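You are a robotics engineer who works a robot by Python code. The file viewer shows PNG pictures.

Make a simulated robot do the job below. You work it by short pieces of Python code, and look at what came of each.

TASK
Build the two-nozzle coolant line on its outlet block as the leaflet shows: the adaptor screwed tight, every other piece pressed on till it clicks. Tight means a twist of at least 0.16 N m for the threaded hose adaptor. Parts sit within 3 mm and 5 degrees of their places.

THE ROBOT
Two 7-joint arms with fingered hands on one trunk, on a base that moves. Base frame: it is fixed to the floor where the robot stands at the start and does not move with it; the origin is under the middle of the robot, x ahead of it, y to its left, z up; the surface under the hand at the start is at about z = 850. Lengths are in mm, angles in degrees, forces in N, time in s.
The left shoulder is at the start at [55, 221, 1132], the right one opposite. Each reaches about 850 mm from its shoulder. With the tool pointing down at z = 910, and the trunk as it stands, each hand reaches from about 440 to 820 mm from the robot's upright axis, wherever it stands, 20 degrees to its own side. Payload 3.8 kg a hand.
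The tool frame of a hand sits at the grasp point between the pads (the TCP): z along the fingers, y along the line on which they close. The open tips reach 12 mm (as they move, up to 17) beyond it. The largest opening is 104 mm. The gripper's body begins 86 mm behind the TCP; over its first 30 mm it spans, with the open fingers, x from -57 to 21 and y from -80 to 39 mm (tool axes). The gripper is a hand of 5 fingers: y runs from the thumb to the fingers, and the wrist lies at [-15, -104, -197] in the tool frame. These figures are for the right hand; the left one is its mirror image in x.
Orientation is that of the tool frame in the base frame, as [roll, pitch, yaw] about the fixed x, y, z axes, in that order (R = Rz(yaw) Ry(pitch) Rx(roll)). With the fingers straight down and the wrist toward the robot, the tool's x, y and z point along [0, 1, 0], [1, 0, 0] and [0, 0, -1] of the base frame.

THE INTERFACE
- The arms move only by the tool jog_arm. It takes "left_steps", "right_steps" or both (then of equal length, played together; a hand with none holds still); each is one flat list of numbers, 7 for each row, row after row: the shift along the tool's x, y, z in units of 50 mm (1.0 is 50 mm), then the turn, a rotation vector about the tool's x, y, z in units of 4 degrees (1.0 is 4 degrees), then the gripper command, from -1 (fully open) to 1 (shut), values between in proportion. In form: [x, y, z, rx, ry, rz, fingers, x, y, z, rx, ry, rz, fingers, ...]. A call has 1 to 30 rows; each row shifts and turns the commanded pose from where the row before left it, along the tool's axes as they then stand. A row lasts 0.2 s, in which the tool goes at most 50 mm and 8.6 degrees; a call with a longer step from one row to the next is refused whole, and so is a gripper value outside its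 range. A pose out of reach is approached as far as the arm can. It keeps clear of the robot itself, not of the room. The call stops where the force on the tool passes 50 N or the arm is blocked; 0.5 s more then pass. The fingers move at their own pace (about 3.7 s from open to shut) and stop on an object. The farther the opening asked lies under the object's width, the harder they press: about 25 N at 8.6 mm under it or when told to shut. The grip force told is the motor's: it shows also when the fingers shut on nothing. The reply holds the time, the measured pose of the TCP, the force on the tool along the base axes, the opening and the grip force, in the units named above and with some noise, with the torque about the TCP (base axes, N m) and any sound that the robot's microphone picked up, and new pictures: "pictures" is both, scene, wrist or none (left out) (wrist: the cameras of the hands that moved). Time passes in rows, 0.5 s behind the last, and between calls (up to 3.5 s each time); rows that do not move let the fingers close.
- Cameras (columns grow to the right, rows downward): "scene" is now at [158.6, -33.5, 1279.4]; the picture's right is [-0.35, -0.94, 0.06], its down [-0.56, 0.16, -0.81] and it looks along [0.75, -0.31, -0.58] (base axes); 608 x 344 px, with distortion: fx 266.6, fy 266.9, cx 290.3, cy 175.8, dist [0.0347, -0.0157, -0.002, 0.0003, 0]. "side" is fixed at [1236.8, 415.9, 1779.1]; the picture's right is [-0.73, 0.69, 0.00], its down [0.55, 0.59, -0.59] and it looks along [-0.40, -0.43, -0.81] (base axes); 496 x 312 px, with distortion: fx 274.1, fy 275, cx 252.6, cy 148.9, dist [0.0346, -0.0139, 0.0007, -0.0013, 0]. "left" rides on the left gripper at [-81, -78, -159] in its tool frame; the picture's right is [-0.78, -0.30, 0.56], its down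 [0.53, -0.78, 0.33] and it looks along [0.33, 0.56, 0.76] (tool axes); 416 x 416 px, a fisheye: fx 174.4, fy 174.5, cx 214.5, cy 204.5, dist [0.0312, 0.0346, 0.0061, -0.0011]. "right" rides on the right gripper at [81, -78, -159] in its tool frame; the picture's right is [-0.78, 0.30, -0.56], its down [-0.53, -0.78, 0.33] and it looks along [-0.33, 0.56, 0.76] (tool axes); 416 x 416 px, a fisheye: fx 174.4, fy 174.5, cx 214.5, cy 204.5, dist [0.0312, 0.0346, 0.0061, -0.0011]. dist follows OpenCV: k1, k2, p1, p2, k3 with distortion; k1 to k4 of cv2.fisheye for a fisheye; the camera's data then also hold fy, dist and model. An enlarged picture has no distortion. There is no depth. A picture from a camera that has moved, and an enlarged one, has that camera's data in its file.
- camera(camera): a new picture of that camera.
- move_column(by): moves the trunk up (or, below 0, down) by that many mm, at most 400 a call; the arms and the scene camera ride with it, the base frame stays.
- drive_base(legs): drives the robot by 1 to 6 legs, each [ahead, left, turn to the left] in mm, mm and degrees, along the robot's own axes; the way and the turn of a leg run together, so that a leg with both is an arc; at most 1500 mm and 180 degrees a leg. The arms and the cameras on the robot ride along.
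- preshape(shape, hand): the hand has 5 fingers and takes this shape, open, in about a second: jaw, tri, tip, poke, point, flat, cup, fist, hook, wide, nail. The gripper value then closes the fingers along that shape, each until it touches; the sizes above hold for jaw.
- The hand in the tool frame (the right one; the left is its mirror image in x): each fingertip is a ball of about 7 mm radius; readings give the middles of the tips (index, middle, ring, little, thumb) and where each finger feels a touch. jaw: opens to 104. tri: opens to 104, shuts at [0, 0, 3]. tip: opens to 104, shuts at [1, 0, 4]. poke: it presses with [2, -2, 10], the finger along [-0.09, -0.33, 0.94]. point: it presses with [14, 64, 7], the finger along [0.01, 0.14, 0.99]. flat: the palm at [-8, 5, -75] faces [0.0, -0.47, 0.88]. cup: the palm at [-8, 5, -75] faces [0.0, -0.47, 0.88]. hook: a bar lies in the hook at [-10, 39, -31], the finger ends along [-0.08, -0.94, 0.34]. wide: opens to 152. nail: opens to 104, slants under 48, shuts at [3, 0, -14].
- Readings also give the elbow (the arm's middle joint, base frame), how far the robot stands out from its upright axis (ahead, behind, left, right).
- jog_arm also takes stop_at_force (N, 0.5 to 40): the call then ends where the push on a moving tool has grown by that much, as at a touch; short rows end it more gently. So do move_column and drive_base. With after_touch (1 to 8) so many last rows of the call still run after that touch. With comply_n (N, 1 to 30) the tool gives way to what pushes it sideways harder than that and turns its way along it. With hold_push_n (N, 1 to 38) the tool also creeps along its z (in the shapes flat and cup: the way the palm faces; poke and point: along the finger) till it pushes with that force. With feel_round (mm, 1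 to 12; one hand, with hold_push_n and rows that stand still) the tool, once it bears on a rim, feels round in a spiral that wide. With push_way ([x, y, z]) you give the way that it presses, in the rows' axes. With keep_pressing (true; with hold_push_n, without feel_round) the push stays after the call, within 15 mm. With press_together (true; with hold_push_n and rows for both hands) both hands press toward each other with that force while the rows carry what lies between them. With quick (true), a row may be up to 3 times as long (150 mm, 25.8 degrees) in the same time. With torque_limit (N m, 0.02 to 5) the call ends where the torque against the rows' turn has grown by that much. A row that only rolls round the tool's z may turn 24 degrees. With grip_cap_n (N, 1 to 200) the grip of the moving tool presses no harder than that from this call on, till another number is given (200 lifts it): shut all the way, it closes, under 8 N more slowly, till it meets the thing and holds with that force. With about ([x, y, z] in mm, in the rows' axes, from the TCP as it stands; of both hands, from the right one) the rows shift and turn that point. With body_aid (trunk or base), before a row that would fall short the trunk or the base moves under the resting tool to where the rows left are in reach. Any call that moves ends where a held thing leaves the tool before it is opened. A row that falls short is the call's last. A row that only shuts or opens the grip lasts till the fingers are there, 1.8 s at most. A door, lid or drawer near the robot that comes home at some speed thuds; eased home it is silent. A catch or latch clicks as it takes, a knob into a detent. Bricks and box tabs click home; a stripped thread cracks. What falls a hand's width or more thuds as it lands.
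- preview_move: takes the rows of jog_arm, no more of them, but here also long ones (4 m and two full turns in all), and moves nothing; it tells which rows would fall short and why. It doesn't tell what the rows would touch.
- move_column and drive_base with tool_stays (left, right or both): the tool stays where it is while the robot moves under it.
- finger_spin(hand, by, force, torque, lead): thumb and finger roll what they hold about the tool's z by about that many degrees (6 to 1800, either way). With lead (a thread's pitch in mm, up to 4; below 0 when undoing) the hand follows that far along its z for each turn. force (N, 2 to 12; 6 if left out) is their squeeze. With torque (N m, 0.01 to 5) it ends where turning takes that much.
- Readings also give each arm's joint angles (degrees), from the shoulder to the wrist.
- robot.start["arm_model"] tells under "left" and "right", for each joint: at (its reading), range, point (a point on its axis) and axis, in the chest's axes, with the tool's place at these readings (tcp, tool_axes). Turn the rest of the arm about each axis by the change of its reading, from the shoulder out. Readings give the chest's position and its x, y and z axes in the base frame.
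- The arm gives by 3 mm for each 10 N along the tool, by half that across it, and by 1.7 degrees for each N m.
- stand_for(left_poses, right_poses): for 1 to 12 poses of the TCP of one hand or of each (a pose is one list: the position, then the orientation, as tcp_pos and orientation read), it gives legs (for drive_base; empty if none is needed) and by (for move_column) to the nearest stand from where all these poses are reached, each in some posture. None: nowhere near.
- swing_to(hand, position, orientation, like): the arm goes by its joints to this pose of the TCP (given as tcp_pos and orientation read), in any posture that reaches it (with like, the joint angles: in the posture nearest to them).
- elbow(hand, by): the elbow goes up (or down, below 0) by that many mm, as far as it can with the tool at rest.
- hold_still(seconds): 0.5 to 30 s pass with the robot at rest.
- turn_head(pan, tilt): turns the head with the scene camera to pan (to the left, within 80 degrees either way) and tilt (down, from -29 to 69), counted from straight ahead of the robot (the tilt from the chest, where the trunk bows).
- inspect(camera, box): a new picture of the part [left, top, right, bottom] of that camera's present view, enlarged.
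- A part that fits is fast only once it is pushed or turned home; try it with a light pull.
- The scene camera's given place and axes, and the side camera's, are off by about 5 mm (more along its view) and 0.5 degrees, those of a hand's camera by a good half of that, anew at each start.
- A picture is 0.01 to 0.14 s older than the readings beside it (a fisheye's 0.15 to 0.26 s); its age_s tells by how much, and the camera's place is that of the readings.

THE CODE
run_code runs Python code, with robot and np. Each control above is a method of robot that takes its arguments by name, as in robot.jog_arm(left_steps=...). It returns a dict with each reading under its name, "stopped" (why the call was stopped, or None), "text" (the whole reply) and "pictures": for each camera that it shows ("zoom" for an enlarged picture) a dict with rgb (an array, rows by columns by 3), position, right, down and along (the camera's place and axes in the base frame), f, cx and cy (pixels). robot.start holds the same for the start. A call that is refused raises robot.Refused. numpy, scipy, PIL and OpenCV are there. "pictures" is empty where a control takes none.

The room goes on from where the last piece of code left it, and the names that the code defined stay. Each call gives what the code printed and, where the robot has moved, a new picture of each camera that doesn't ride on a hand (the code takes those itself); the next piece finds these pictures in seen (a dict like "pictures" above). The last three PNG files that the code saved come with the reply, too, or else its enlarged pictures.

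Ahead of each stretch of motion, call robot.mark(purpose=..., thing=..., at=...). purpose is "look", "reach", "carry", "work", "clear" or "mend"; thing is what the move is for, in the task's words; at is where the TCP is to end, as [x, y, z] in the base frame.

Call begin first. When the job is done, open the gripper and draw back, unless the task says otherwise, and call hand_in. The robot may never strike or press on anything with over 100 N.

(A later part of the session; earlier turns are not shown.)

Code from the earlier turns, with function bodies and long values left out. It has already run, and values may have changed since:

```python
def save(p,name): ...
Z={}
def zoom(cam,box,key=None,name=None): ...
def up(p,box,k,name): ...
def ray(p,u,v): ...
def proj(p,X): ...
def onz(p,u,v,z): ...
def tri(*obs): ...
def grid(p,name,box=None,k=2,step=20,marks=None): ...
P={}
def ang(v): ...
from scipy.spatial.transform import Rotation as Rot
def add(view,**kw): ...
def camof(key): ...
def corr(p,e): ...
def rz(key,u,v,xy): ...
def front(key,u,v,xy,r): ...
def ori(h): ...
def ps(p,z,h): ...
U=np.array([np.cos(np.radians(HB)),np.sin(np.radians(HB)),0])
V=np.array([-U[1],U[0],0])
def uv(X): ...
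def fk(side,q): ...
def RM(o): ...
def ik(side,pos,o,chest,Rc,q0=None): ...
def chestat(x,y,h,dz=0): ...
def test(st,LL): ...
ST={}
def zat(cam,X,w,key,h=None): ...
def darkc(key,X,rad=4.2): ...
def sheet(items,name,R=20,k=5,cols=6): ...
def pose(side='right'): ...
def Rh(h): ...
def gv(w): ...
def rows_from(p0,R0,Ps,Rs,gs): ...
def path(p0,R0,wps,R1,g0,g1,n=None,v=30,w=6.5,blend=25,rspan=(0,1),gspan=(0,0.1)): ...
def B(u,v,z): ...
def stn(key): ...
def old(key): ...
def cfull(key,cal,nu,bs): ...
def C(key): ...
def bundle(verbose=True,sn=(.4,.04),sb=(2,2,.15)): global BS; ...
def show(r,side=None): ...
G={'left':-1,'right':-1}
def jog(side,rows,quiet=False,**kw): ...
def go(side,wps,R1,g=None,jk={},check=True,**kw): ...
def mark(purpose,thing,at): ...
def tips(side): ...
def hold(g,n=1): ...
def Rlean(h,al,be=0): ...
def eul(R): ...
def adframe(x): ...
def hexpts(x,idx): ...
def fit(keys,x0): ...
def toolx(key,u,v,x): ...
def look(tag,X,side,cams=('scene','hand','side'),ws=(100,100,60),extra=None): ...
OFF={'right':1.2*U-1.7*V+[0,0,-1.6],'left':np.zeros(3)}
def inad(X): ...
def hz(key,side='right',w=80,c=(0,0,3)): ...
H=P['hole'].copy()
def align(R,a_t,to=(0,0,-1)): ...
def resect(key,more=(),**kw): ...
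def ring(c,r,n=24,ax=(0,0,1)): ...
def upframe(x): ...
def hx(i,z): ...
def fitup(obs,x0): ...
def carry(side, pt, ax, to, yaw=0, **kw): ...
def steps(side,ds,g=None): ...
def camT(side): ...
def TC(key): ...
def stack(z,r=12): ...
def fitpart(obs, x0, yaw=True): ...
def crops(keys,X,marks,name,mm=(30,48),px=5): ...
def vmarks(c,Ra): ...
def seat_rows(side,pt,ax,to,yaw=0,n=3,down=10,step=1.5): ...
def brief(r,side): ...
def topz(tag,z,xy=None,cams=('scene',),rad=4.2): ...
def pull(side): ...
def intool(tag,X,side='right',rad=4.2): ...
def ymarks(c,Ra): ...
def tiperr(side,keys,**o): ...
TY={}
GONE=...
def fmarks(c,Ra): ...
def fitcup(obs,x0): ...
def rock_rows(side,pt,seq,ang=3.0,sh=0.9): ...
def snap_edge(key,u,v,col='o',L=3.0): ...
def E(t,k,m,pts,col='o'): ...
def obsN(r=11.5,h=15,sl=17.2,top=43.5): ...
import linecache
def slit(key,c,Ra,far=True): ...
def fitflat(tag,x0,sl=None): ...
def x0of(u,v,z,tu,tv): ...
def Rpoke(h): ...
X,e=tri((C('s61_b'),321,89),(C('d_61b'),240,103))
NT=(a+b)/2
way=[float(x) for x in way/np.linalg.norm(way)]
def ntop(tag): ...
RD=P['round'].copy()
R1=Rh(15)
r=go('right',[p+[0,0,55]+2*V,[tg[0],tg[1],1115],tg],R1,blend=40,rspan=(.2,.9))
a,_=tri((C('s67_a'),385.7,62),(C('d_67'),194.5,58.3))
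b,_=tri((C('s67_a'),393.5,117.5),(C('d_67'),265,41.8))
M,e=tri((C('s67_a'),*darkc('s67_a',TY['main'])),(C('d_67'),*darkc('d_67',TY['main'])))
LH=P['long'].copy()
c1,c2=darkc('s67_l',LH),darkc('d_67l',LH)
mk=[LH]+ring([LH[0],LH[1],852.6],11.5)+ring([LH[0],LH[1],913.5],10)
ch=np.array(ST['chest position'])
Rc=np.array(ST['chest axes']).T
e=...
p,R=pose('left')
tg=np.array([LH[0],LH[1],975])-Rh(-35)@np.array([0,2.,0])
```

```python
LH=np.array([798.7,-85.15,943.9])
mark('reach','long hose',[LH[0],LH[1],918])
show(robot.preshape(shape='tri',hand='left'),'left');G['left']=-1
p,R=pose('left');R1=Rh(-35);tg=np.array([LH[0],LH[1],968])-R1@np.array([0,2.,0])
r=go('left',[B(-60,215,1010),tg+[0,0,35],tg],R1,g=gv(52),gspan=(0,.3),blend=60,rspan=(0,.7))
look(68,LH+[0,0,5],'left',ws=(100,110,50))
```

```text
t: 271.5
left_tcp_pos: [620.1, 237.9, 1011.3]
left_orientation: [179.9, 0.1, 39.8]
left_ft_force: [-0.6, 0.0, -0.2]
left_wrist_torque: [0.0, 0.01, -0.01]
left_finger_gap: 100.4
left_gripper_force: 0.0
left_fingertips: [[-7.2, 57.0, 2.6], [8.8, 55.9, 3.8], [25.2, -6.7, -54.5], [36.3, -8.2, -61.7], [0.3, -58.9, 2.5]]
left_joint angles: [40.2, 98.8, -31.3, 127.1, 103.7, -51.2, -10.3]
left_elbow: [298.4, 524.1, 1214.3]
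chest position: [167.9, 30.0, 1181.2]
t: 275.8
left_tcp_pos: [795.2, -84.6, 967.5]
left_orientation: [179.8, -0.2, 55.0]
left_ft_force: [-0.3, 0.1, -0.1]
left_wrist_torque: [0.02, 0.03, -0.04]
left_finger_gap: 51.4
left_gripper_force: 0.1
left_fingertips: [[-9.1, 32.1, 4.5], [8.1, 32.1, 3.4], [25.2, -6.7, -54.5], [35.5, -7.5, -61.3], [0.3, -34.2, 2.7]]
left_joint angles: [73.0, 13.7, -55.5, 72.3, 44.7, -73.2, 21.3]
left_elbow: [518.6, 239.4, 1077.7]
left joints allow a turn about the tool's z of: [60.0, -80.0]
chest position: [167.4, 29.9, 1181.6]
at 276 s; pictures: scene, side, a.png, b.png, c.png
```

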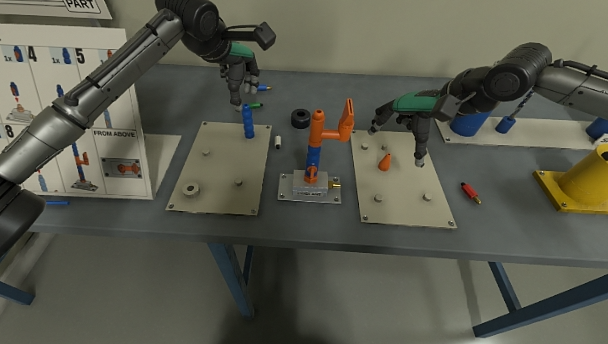

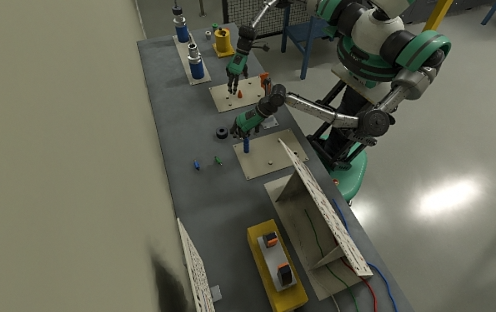

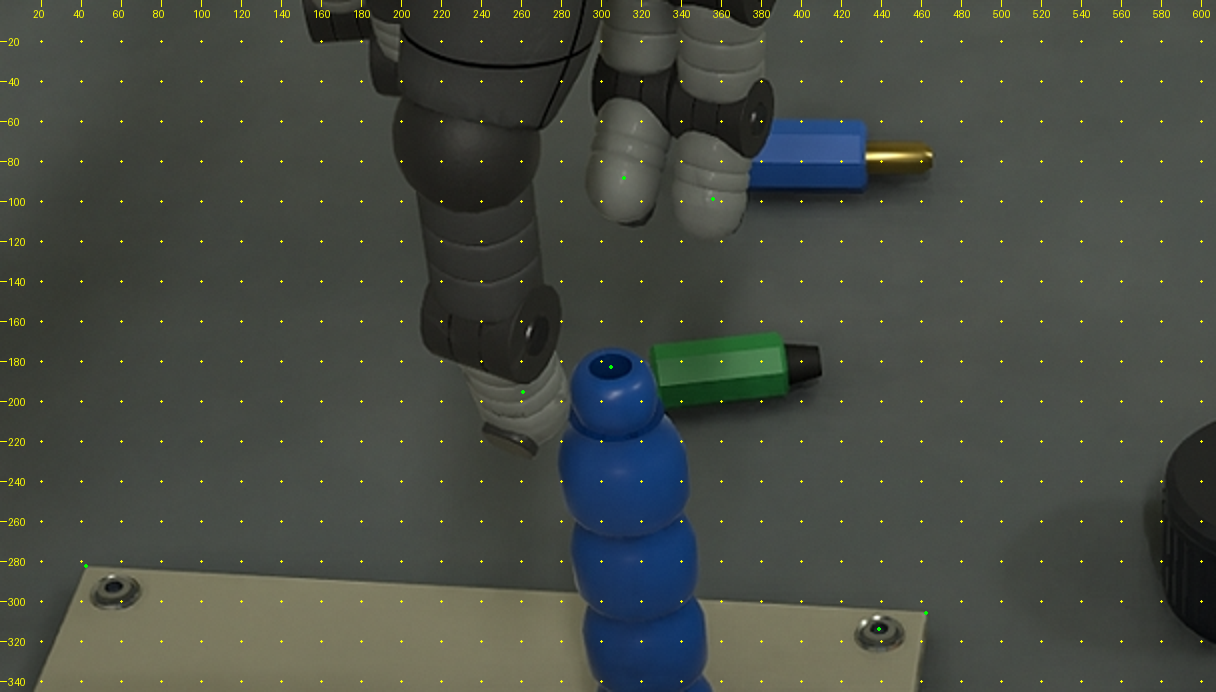

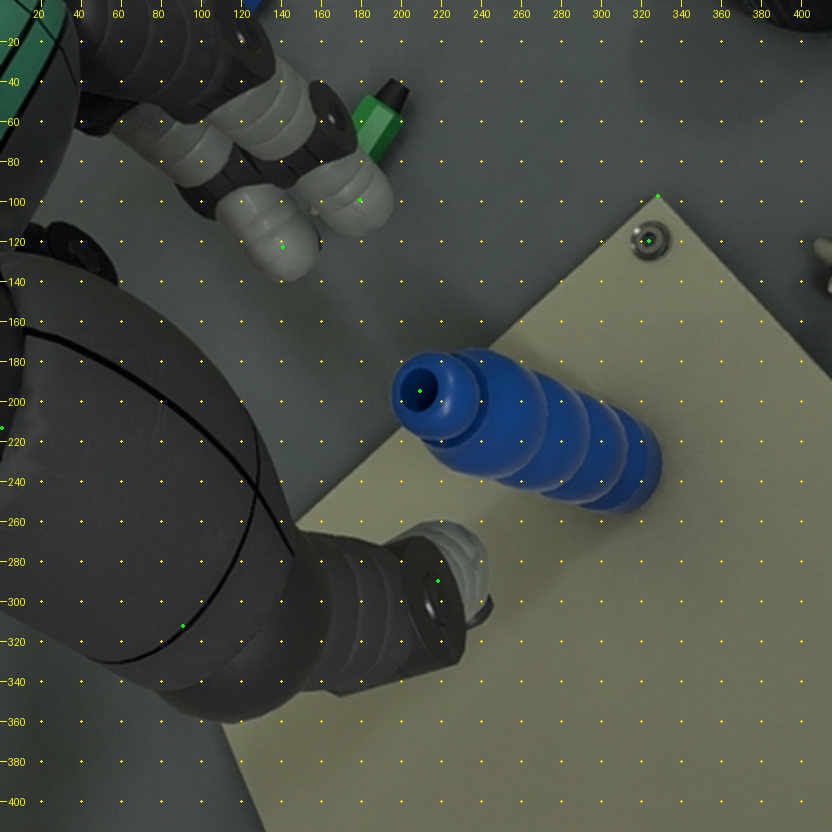

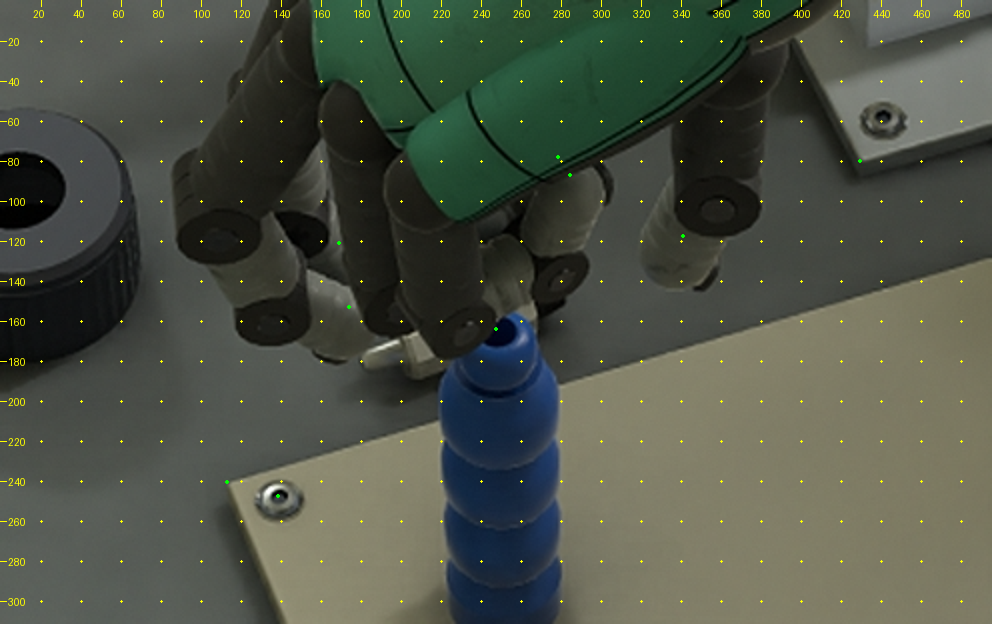

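```python
resect('l68_a',long=(208.7,194),Lcorner_fr=(328,98),Lscrew_fr=(324,119.5))
Ee=tiperr('left',('s68_a','l68_a','d_68'),index=[(354,100.5),(179,101),None],middle=[(310,92.5),(141.5,124),(169.5,160.5)],thumb=[(262,205),(222,282),(338,126)])
p,R=pose('left');print(Ee,'hose top in tool by tips',R.T@(LH-p-Ee))
zt=(R.T@(LH-p-Ee))[2];print('by hand cam',onz(TC('l68_a'),208.7,194,zt))
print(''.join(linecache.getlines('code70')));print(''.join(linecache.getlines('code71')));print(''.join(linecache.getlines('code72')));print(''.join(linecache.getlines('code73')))
```

```text
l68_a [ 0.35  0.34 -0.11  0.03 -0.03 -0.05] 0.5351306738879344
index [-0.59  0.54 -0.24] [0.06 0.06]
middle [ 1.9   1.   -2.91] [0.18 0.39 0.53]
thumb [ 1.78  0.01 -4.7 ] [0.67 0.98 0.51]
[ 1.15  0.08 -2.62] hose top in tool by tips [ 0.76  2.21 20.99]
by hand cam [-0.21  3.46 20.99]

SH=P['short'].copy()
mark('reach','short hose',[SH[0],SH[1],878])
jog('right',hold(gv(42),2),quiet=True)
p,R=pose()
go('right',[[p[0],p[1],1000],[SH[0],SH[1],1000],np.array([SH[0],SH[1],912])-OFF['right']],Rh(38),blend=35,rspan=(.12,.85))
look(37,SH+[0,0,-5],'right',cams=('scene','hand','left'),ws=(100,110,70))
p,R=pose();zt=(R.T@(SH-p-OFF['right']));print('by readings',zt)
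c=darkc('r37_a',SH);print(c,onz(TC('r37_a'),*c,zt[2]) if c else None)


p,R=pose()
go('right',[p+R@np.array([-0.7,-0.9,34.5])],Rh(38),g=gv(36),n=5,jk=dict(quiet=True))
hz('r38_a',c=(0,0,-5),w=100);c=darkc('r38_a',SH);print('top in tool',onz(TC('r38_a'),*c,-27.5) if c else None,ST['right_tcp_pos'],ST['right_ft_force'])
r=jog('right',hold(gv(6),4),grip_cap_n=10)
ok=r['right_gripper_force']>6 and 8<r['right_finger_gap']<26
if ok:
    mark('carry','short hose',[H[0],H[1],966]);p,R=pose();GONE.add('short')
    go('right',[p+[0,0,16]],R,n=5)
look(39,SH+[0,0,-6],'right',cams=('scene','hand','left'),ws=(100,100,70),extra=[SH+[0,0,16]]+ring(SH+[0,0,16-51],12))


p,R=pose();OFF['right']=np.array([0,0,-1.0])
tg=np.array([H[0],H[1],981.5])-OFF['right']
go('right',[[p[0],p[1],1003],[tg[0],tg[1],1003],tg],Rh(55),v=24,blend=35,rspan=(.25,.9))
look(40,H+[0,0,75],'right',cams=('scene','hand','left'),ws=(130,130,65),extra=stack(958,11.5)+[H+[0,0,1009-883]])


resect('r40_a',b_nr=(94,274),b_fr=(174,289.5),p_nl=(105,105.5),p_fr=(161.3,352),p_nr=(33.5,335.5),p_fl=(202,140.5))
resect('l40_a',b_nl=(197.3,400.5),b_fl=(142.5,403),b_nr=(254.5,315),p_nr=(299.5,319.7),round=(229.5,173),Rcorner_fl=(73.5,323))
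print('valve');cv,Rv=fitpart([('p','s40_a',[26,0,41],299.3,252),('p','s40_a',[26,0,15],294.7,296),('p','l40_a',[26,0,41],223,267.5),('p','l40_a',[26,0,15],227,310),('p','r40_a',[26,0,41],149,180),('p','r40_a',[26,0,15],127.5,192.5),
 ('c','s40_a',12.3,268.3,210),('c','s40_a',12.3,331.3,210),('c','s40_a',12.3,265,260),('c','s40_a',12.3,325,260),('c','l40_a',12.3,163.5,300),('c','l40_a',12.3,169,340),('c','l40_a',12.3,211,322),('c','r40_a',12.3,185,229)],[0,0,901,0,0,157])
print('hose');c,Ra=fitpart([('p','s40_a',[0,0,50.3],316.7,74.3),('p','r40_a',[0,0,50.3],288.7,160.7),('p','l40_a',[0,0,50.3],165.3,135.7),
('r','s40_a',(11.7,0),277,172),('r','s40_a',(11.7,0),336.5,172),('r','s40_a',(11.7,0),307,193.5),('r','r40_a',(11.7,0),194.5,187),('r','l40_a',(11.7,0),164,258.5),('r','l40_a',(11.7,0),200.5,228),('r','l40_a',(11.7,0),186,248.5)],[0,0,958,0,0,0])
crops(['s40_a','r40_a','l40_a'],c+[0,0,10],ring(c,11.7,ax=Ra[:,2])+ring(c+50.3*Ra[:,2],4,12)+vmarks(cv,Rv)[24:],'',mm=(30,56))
at 276 s; pictures: none, as the robot has not moved
```

```python
OFF['left']=np.array([0.8,0,-2.4])
p,R=pose('left')
r=go('left',[p+R@np.array([0.4,1.0,47.7])],Rh(-35),g=gv(36),gspan=(.1,.5),n=6,jk=dict(quiet=True))
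hz('l69_a',side='left',c=(0,0,-5),w=100);c=darkc('l69_a',LH);t=onz(TC('l69_a'),*c,-26.7) if c else None;print('top in tool',t,ST['left_tcp_pos'],ST['left_ft_force'],r['stopped'],ST['left_elbow'])
if t is not None and np.hypot(t[0],t[1]-2)<2.6 and not r['stopped']:
    r=jog('left',hold(gv(6),4),grip_cap_n=10)
    if r['left_gripper_force']>6 and 8<r['left_finger_gap']<26:
        mark('carry','long hose',[H[0],H[1],1104]);p,R=pose('left');GONE.add('long')
        go('left',[p+[0,0,16]],R,n=5)
look(70,LH+[0,0,-25],'left',ws=(110,110,50),extra=[LH+[0,0,16]]+ring(LH+[0,0,16-90],11.5))
```

```text
top in tool None [797.8, -84.6, 917.9] [-0.9, -0.2, -0.4] None [514.9, 239.2, 1060.5]
at 277 s; pictures: scene, side, a.png, b.png, c.png
```

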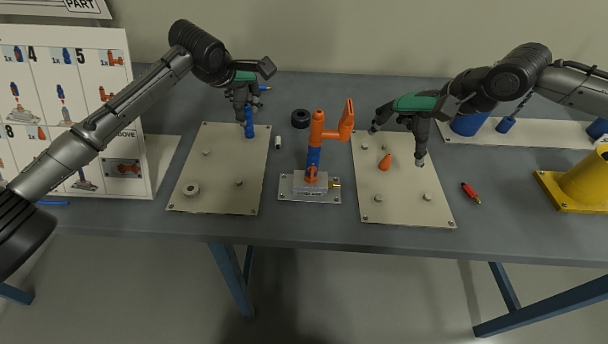

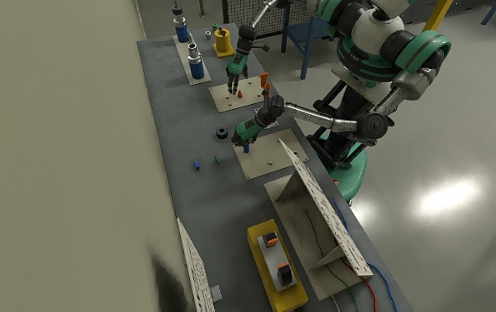

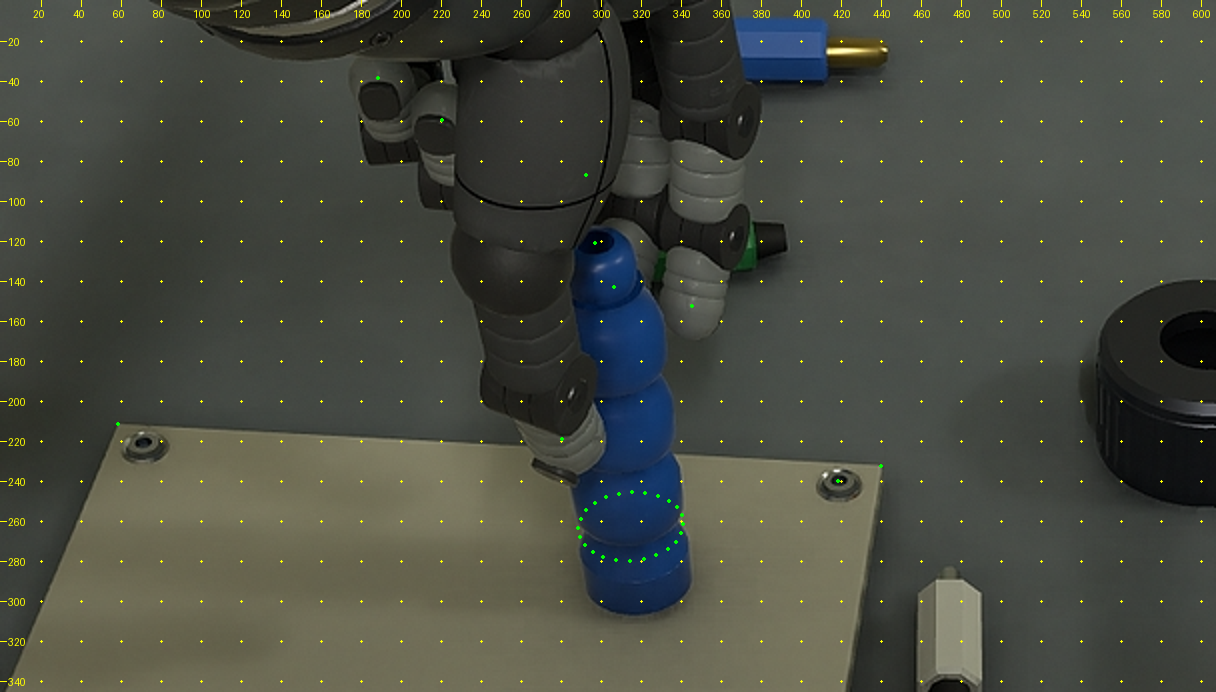

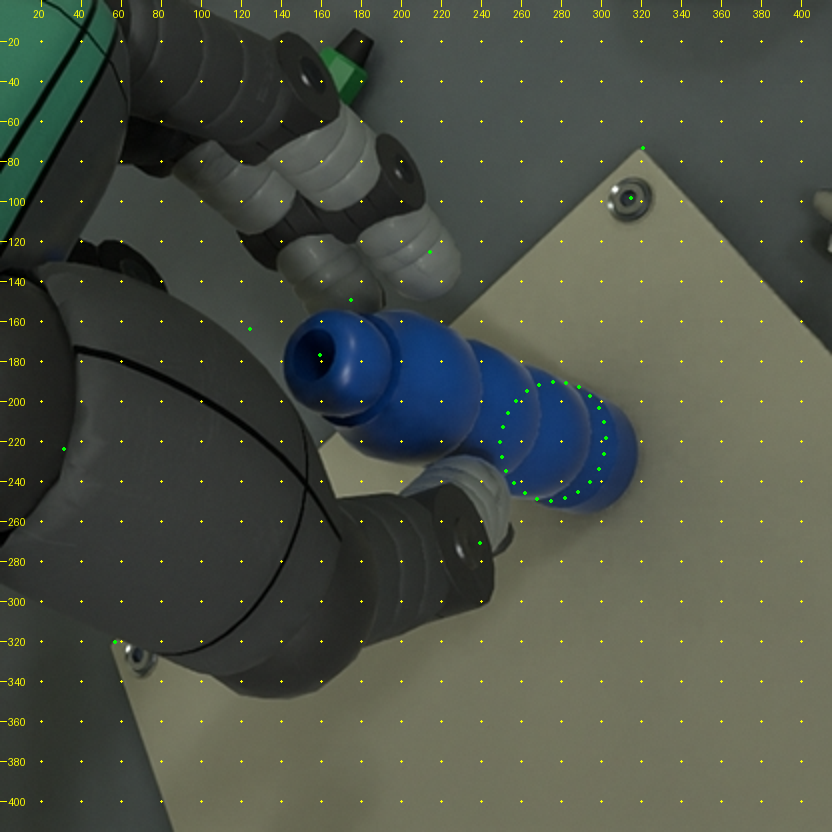

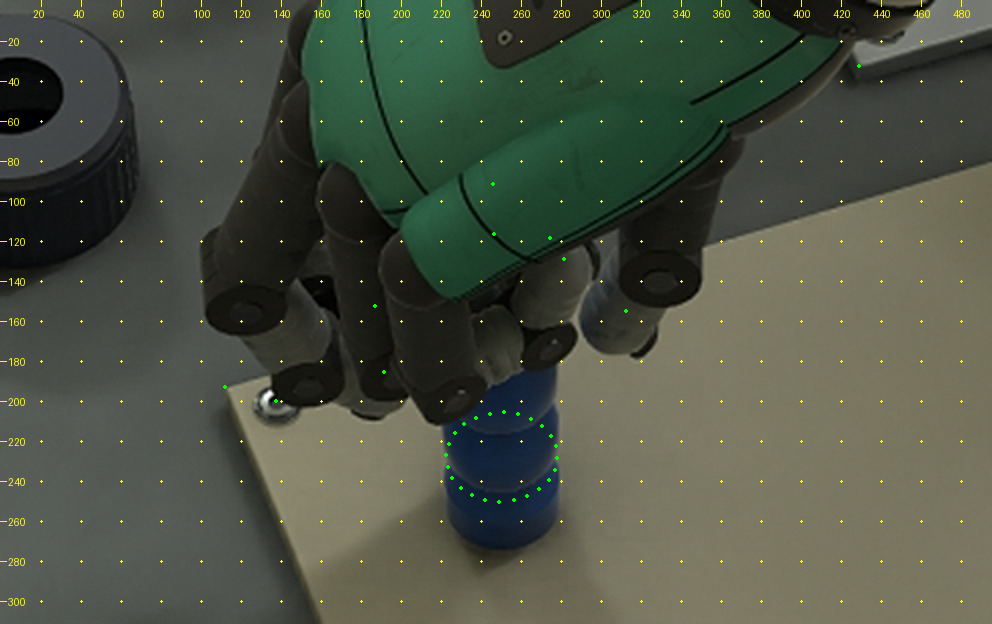

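```python
resect('l70_a',long=(156.5,176.5),Lcorner_fr=(319.5,73),Lscrew_fr=(314,98.5),Lcorner_fl=(55,320))
Ee=tiperr('left',('s70_a','l70_a','d_70'),index=[(345.5,153.5),(212,131),None],thumb=[(286,222),(232,248),(309,158)])
p,R=pose('left');t=R.T@(LH-p-Ee);t2=onz(TC('l70_a'),156.5,176.5,t[2]);print(Ee,t,t2)
t=(t+t2)/2
if np.hypot(t[0],t[1]-1.5)<2.5 and abs(t[2]+26.7)<3:
    d=np.array([t[0]+.3,t[1]-1.5,t[2]+26.7])*0.7
    r=jog('left',list(d/50)+[0,0,0,gv(32)]+hold(gv(6),4),grip_cap_n=10)
    if r['left_gripper_force']>6 and 8<r['left_finger_gap']<26:
        mark('carry','long hose',[H[0],H[1],1104]);p,R=pose('left');GONE.add('long')
        go('left',[p+[0,0,16]],R,n=5)
    look(71,LH+[0,0,-25],'left',ws=(110,110,50),extra=[LH+[0,0,16]]+ring(LH+[0,0,16-90],11.5))
```

```text
l70_a [ 0.9   0.02  0.39 -0.03 -0.03 -0.07] 0.42110059727457383
index [-3.61 -0.18  2.44] [0.64 0.64]
thumb [ 3.63 -1.4  -2.2 ] [1.8  3.84 2.5 ]
[-0.3  -0.73  0.12] [  0.92   0.97 -25.87] [ -0.69   1.57 -25.87]
t: 279.1
left_tcp_pos: [797.7, -84.6, 917.9]
left_orientation: [179.8, -0.2, 55.0]
left_ft_force: [0.4, -0.3, -0.2]
left_mean force: [0.01, 0.0, 0.09]
left_wrist_torque: [0.02, 0.02, 0.01]
left_finger_gap: 16.7
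left_gripper_force: 10.1
left_fingertips: [[-9.0, 16.1, 4.6], [9.0, 16.6, 4.3], [25.0, -6.6, -63.3], [36.5, -7.1, -67.6], [-0.3, -14.8, 2.5]]
left_touch: [[-5.5, 12.6, 3.8], [7.7, 11.9, 3.6], -, -, [-0.4, -9.8, 3.5]]
left_joint angles: [68.9, 13.4, -56.8, 70.3, 42.3, -68.1, 20.9]
left_elbow: [514.9, 239.2, 1060.5]
left joints allow a turn about the tool's z of: [60.0, -80.0]
chest position: [167.4, 29.9, 1181.6]
t: 280.4
left_tcp_pos: [795.9, -83.8, 935.0]
left_orientation: [-179.7, -0.1, 55.1]
left_ft_force: [-0.7, -0.8, -0.2]
left_wrist_torque: [0.01, 0.02, 0.01]
left_finger_gap: 16.7
left_gripper_force: 10.3
left_fingertips: [[-9.0, 16.1, 4.6], [9.0, 16.6, 4.3], [25.7, -5.2, -64.4], [36.6, -4.8, -71.2], [-0.3, -14.8, 2.5]]
left_touch: [[-5.6, 12.3, 4.1], [6.8, 12.2, 4.9], -, -, [-0.4, -8.9, 2.9]]
left_joint angles: [70.3, 13.3, -56.0, 70.6, 43.3, -70.2, 20.6]
left_elbow: [516.5, 237.7, 1065.8]
left joints allow a turn about the tool's z of: [60.0, -80.0]
chest position: [167.5, 29.8, 1181.6]
at 280 s; pictures: scene, side, a.png, b.png, c.png
```

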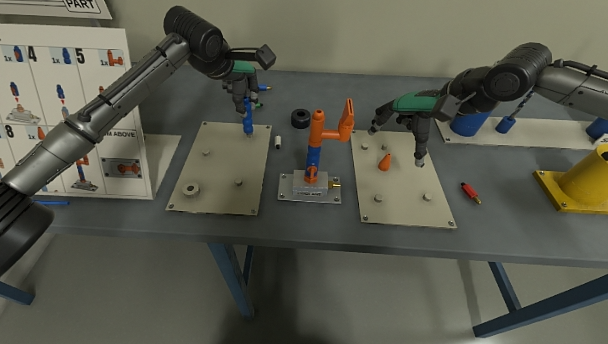

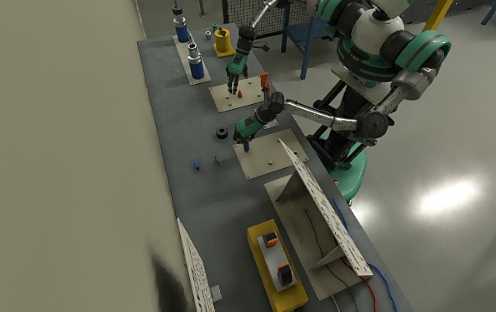

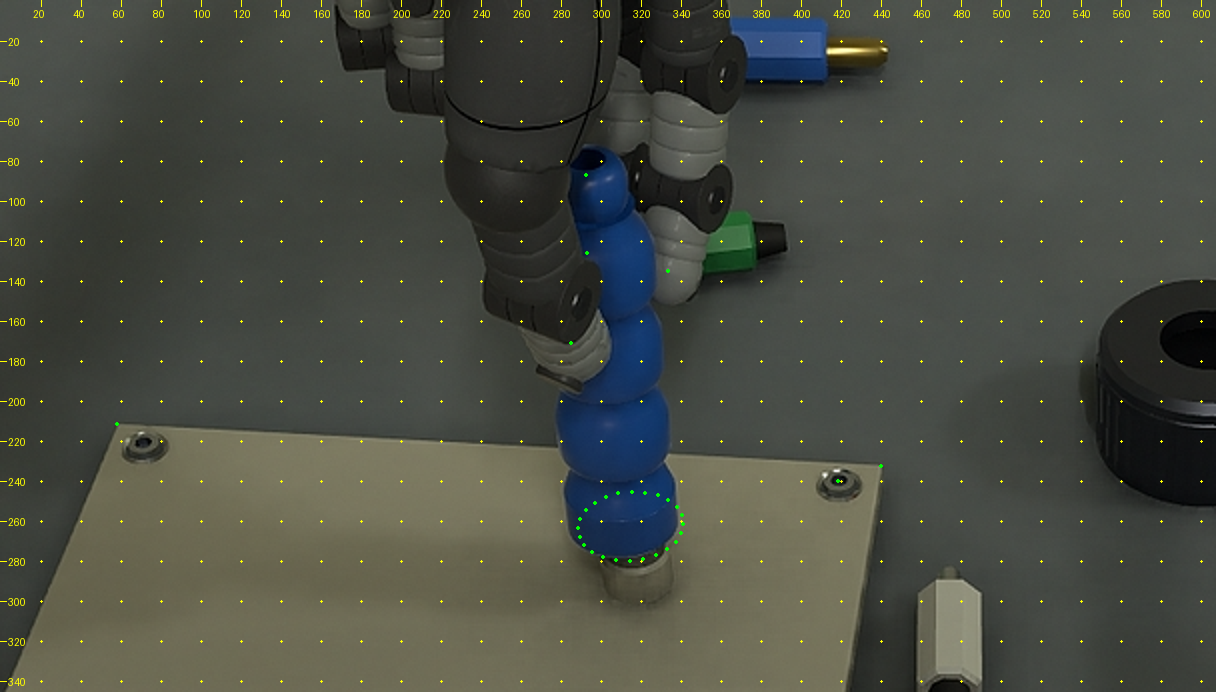

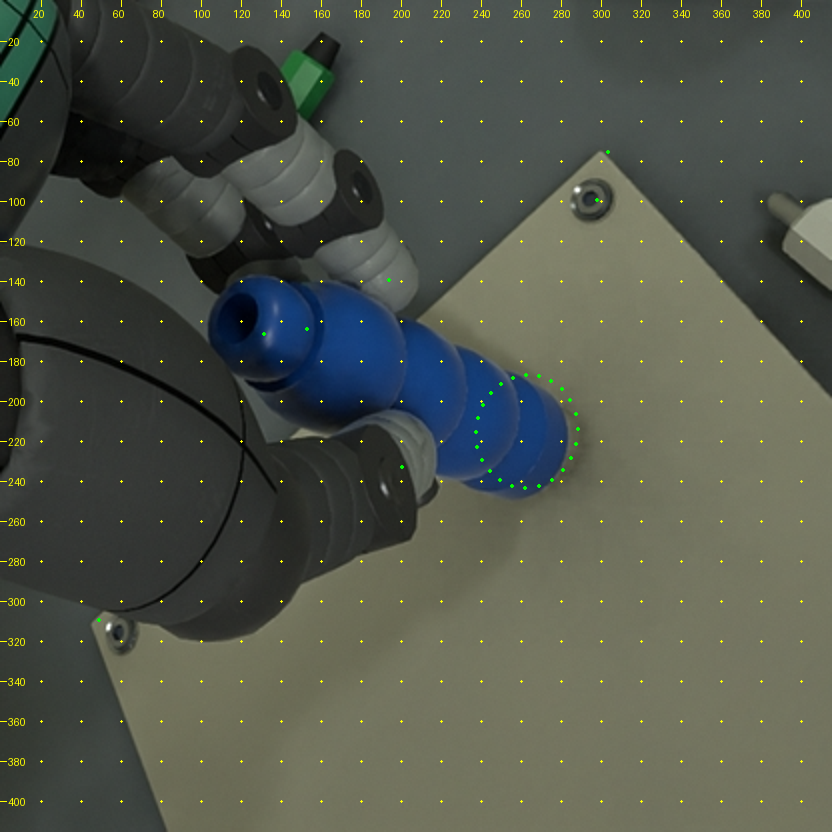

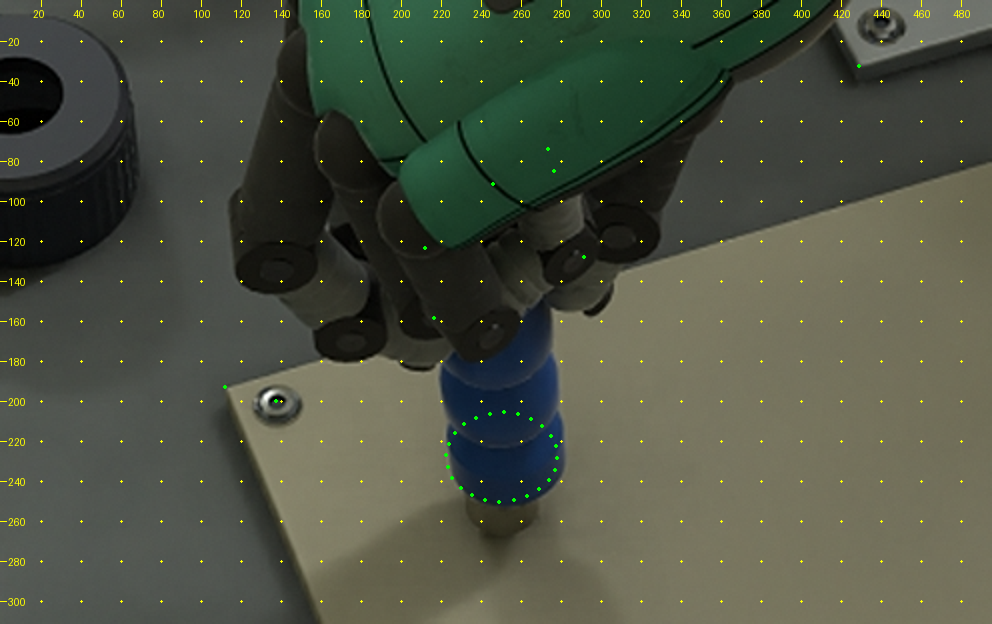

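```python
resect('l71_a',Lcorner_fr=(299.5,74.5),Lscrew_fr=(294.5,99),Lcorner_fl=(44.5,311))
o=[('p','s71_a',[0,0,90],292.5,79.5),('p','l71_a',[0,0,90],117.5,158.7)]+E('r','s71_a',(11.5,0),[(283,260),(311,277.5),(338,257)],'b')+E('r','l71_a',(11.5,0),[(283,218),(259,248),(272,193)],'b')+E('r','d_71',(11.5,0),[(224,227),(253,250.5),(281,227)],'b')
c,Ra=fitpart(o,[149,152,870,0,0,0])
p,R=pose('left');print(R.T@(c-p))
w=np.cross(Ra[:,2],[0,0,1.]);dR=Rot.from_euler('z',-15,degrees=True).as_matrix()@Rot.from_rotvec(w).as_matrix()
YM=M.copy();tg=YM+[0,0,13]+dR@(p-c)
assert np.degrees(np.linalg.norm(w))<6
r=go('left',[p+[0,0,90],tg+55*U+55*V+[0,0,22],tg+[0,0,22],tg],dR@R,v=24,blend=45,rspan=(.1,.8))
look(72,YM+[0,0,40],'left',ws=(170,150,70),extra=ring(YM+[0,0,13],11.5)+[YM+[0,0,103],YM])
```

```text
l71_a [1.3  0.43 1.43 0.04 0.14 0.06] 0.35963349353903595
bottom uvz [148.98 152.17 870.85] tilt to u,v [ 2.8  -0.58] yaw 559.6 sd [0.19 0.17 0.27 0.14 0.27 0.7 ] 
res [-0.4  0.6  0.  -0.4  1.4 -0.6  1.4  1.4  1.7  0.4  1.6  1.3  0.5]
[ 1.62  2.14 64.14]
t: 284.7
left_tcp_pos: [597.4, -162.0, 1125.1]
left_orientation: [177.3, -0.1, 40.1]
left_ft_force: [0.5, 0.7, -0.2]
left_wrist_torque: [-0.02, 0.03, 0.0]
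left_finger_gap: 17.2
left_gripper_force: 10.5
left_fingertips: [[-8.8, 15.9, 3.6], [8.1, 15.5, 2.4], [24.3, -4.2, -64.5], [36.6, -4.8, -71.2], [-0.3, -14.8, 2.5]]
left_touch: [[-6.0, 11.9, 3.8], [6.4, 12.1, 2.1], -, -, [0.0, -10.7, 3.3]]
left_joint angles: [88.3, 10.6, -58.6, 100.0, 59.1, -90.9, 38.4]
left_elbow: [539.0, 220.1, 1154.5]
left joints allow a turn about the tool's z of: [120.0, -120.0]
chest position: [167.7, 29.3, 1181.7]
at 285 s; pictures: scene, side, a.png, b.png, c.png
```

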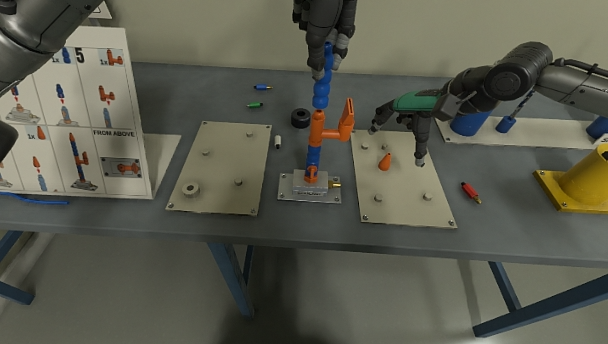

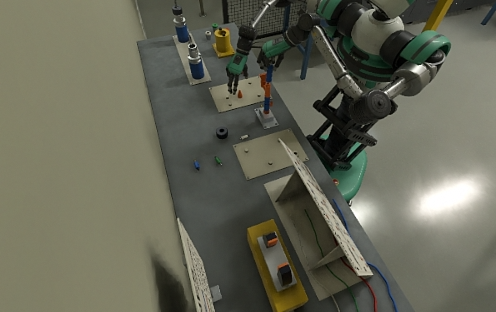

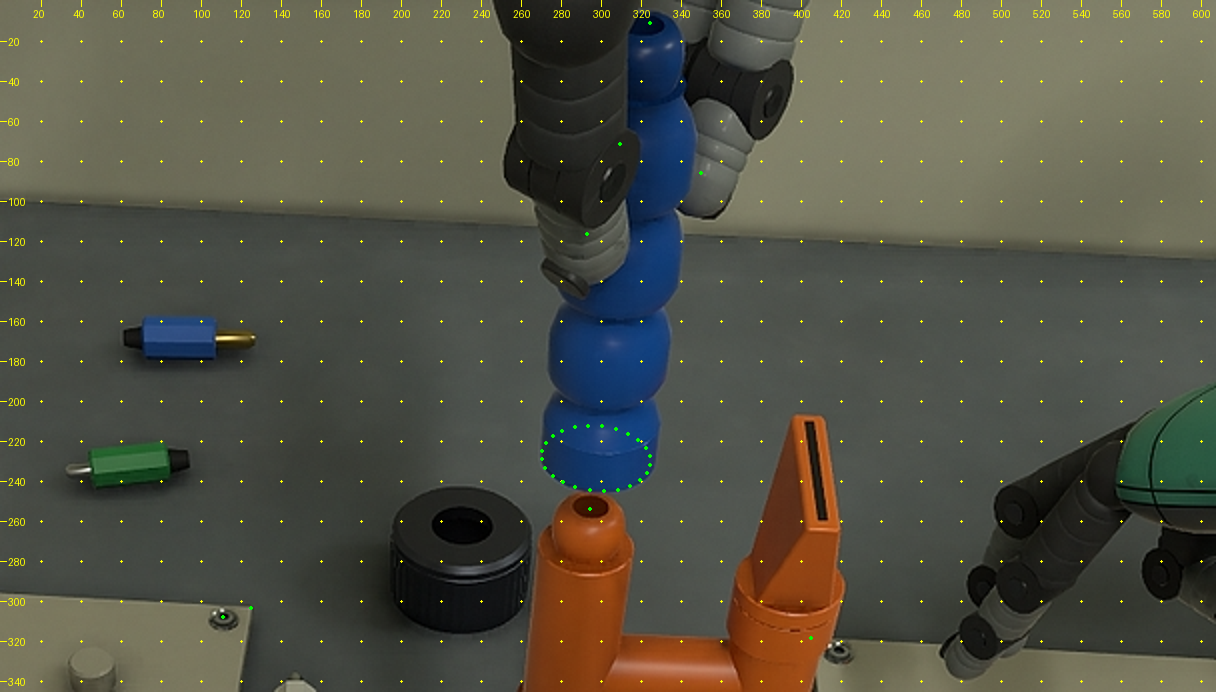

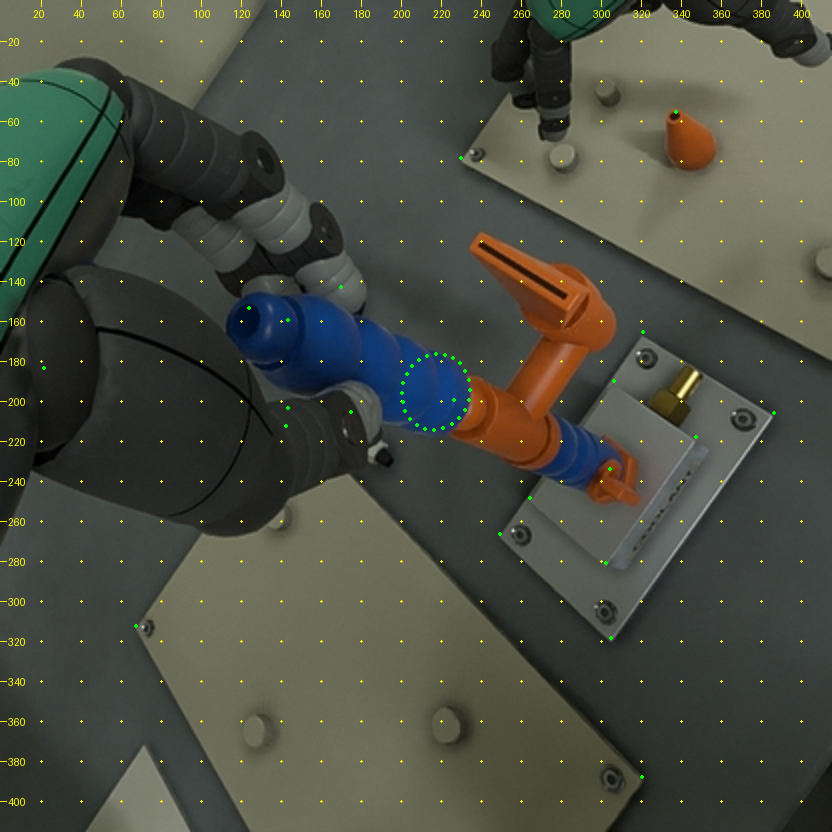

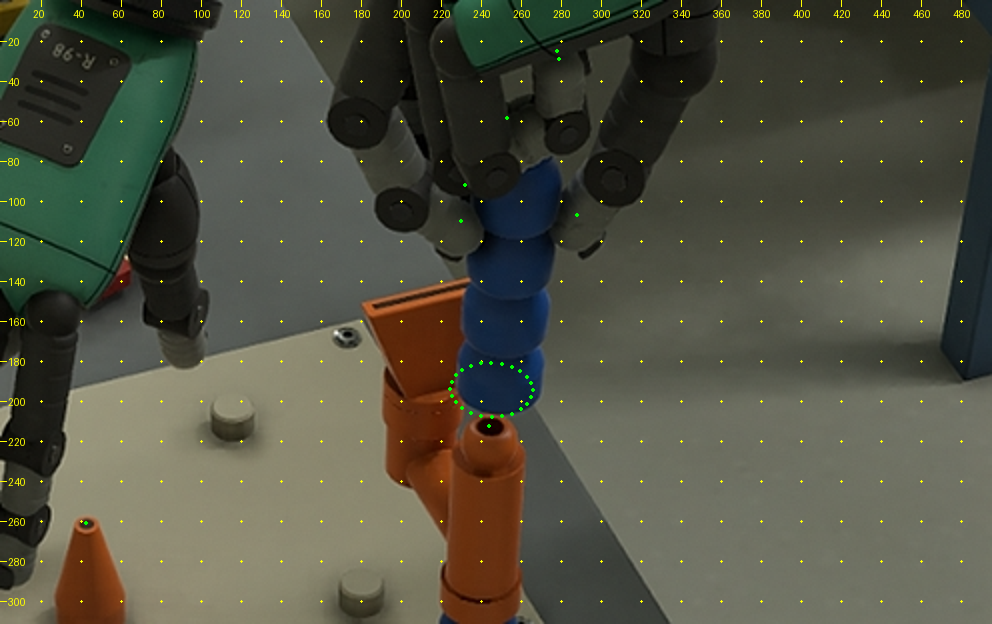

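```python
zat('scene',YM+[0,0,15],100,'s72_b');zat('side',YM+[0,0,30],45,'d_72b')
resect('l72_a',p_nr=(386,207),p_nl=(305,319),p_fl=(249,267),p_fr=(321,167),round=(336.5,57),Lcorner_nr=(320.5,389),Lcorner_fl=(67,313),more=[('l72_a',a,(239.5,121)),('l72_a',b,(282.5,147.5))])
def sil(key,c,Ra,r,z):
    q=C(key);X=c+z*Ra[:,2];n=np.cross(X-q['position'],Ra[:,2]);n/=np.linalg.norm(n);return proj(q,[X+r*n,X-r*n])
def front(key,c,Ra,r,z,angs=(-60,-30,0,30,60)):
    q=C(key);X=c+z*Ra[:,2];n=np.cross(X-q['position'],Ra[:,2]);n/=np.linalg.norm(n);f=np.cross(n,Ra[:,2]);f*=np.sign(f@(q['position']-X))
    return proj(q,[X+r*(np.cos(t)*f+np.sin(t)*n) for t in np.radians(angs)])
c,Ra=upframe([-2.5,-0.3,1062.5,0,0,0])
for it in range(2):
    o=[('p','s72_a',[0,0,90],322.5,11.5),('p','l72_a',[0,0,90],122.5,160)]
    for k,zs in(('s72_b',(8,30)),('d_72b',(8,30,50)),('s72_a',(30,))):
        for z in zs: o+=E('c',k,11.7 if z<10 else 12,sil(k,c,Ra,12,z),'b')
    o+=E('r','s72_b',(11.5,0),front('s72_b',c,Ra,11.5,0,(-70,-45,45,70)),'b')+E('r','d_72b',(11.5,0),front('d_72b',c,Ra,11.5,0,(-65,-50,50,65)),'b')
    c,Ra=fitpart(o,[-2,0,1062,0,0,0])
print('ball',uv(tri((C('s72_b'),*darkc('s72_b',YM)),(C('d_72b'),*darkc('d_72b',YM)))[0]) if darkc('s72_b',YM) and darkc('d_72b',YM) else None)
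crops(['s72_b','l72_a','d_72b'],c+[0,0,10],ring(c,11.5,ax=Ra[:,2])+ring(c+30*Ra[:,2],12,ax=Ra[:,2])+ring(c+50*Ra[:,2],12,ax=Ra[:,2])+ring(c+90*Ra[:,2],4,12)+ring(YM,4,12),'',mm=(30,50))
```

```text
l72_a [-0.2  -0.13 -0.75  0.12  0.04 -0.03] 0.6624278056060575
bottom uvz [  -2.65   -0.1  1062.27] tilt to u,v [0.28 0.84] yaw -64.1 sd [ 0.13  0.08  0.    0.15  0.2  43.79] 
res [-0.8 -0.5  1.2 -2.5  0.8  0.8  0.1 -1.5  1.7  0.1  1.2 -0.5 -1.8  0.7 -0.5 -1.5 -0.  -1.1 -1.1 -0.1  0.6  0.7  1.1  1.3]
bottom uvz [  -2.67   -0.01 1062.31] tilt to u,v [0.12 0.89] yaw 176.3 sd [ 0.12  0.09  0.    0.15  0.2  48.36] 
res [-1.3 -0.3  1.3 -1.8  1.1  0.2 -0.5 -0.9  1.5  0.3  1.2 -0.9 -1.6  0.2 -0.6 -1.1 -0.4 -1.3 -0.9  0.2  0.7  1.2  1.4  1.6]
ball None
at 285 s; pictures: a.png, b.png, c.png
```

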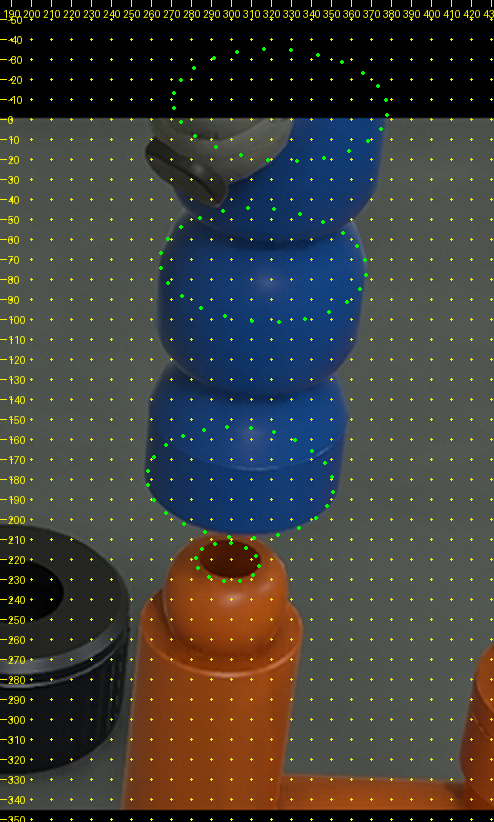

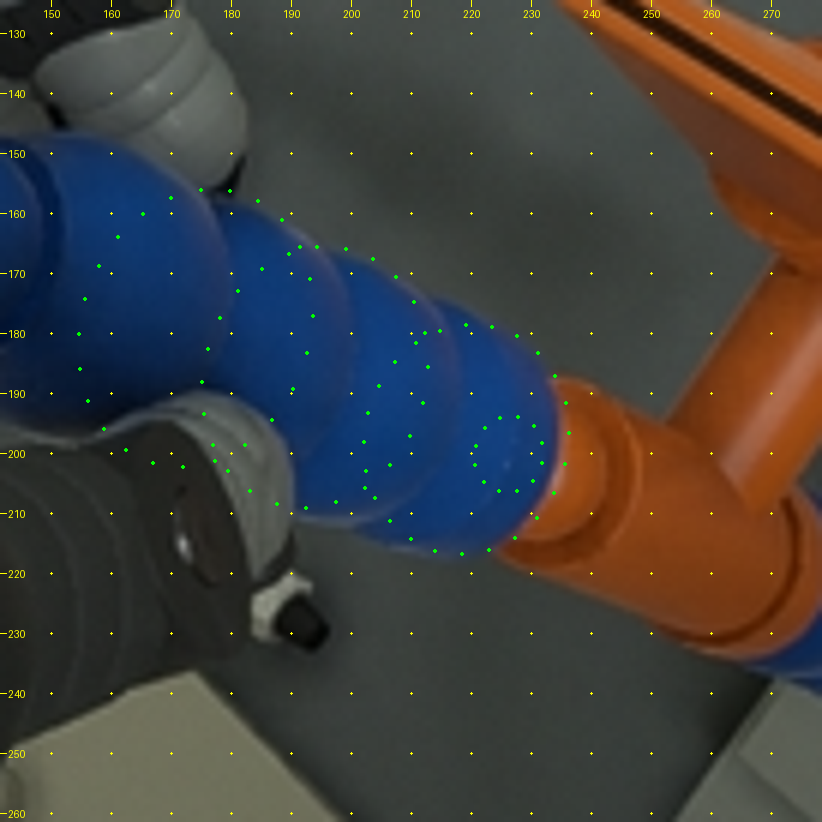

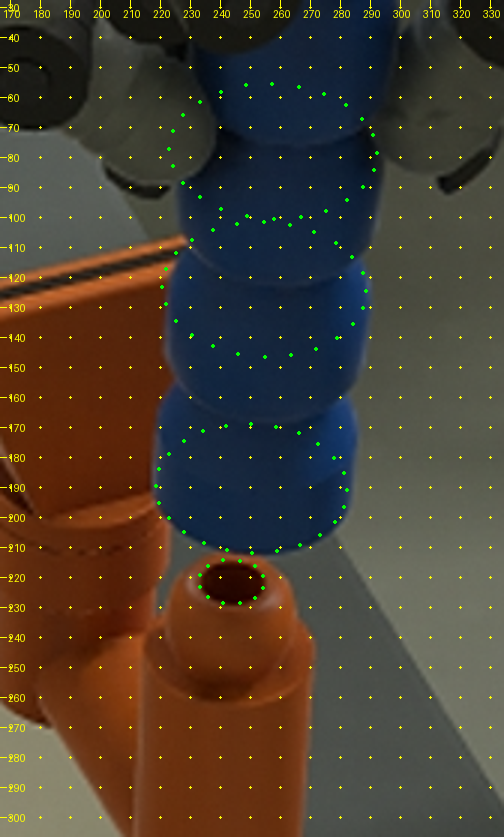

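```python
ax=np.array([0,0,1.])+np.radians(-0.5)*U+np.radians(0.9)*V
p,R=pose('left')
mark('work','long hose',p+(B(-0.65,0.15,1038.6)-c))
r=jog('left',seat_rows('left',c,ax,B(-0.65,0.15,1051),n=4,down=21),stop_at_force=8,grip_cap_n=13)
snapped='snap' in r['text']
if snapped: pull('left')
look(73,YM+[0,0,20],'left',ws=(130,150,55),extra=ring(YM+[0,0,-10],11.5)+[YM+[0,0,80]])
```

```text
t: 288.5
left_tcp_pos: [600.3, -164.5, 1103.0]
left_orientation: [177.9, -0.6, 40.0]
left_ft_force: [-0.5, 0.3, 2.4]
left_wrist_torque: [0.01, -0.01, 0.0]
left_finger_gap: 17.1
left_gripper_force: 12.9
left_fingertips: [[-7.4, 15.1, 4.3], [8.6, 15.6, 2.7], [24.3, -4.2, -64.5], [36.6, -4.8, -71.2], [-0.3, -14.8, 2.5]]
left_touch: [[-5.3, 11.3, 3.3], [6.6, 11.3, 2.6], -, -, [0.5, -10.0, 2.8]]
left_joint angles: [86.2, 10.9, -60.3, 100.3, 57.3, -89.5, 38.2]
left_elbow: [536.4, 217.6, 1140.6]
left joints allow a turn about the tool's z of: [120.0, -120.0]
chest position: [167.3, 29.5, 1181.6]
heard: snap
stopped in row 17 (left hand): the force on the tool changed by as much as was asked; the commanded pose now lies on the row's line, as far along as the tool got
STOPPED stopped in row 17 (left hand): the force on the tool changed by as much as was asked; the commanded pose now lies on the row's line, as far along as the tool got
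{'tcp_pos': [600.1, -164.3, 1103.0], 'ft_force': [-1.1, 0.9, -2.5], 'gripper_force': 13.4, 'stopped': "stopped in row 6 (left hand): the force on the tool changed by as much as was asked; the commanded pose now lies on the row's line, as far along as the tool got"}
at 290 s; pictures: scene, side, a.png, b.png, c.png
```

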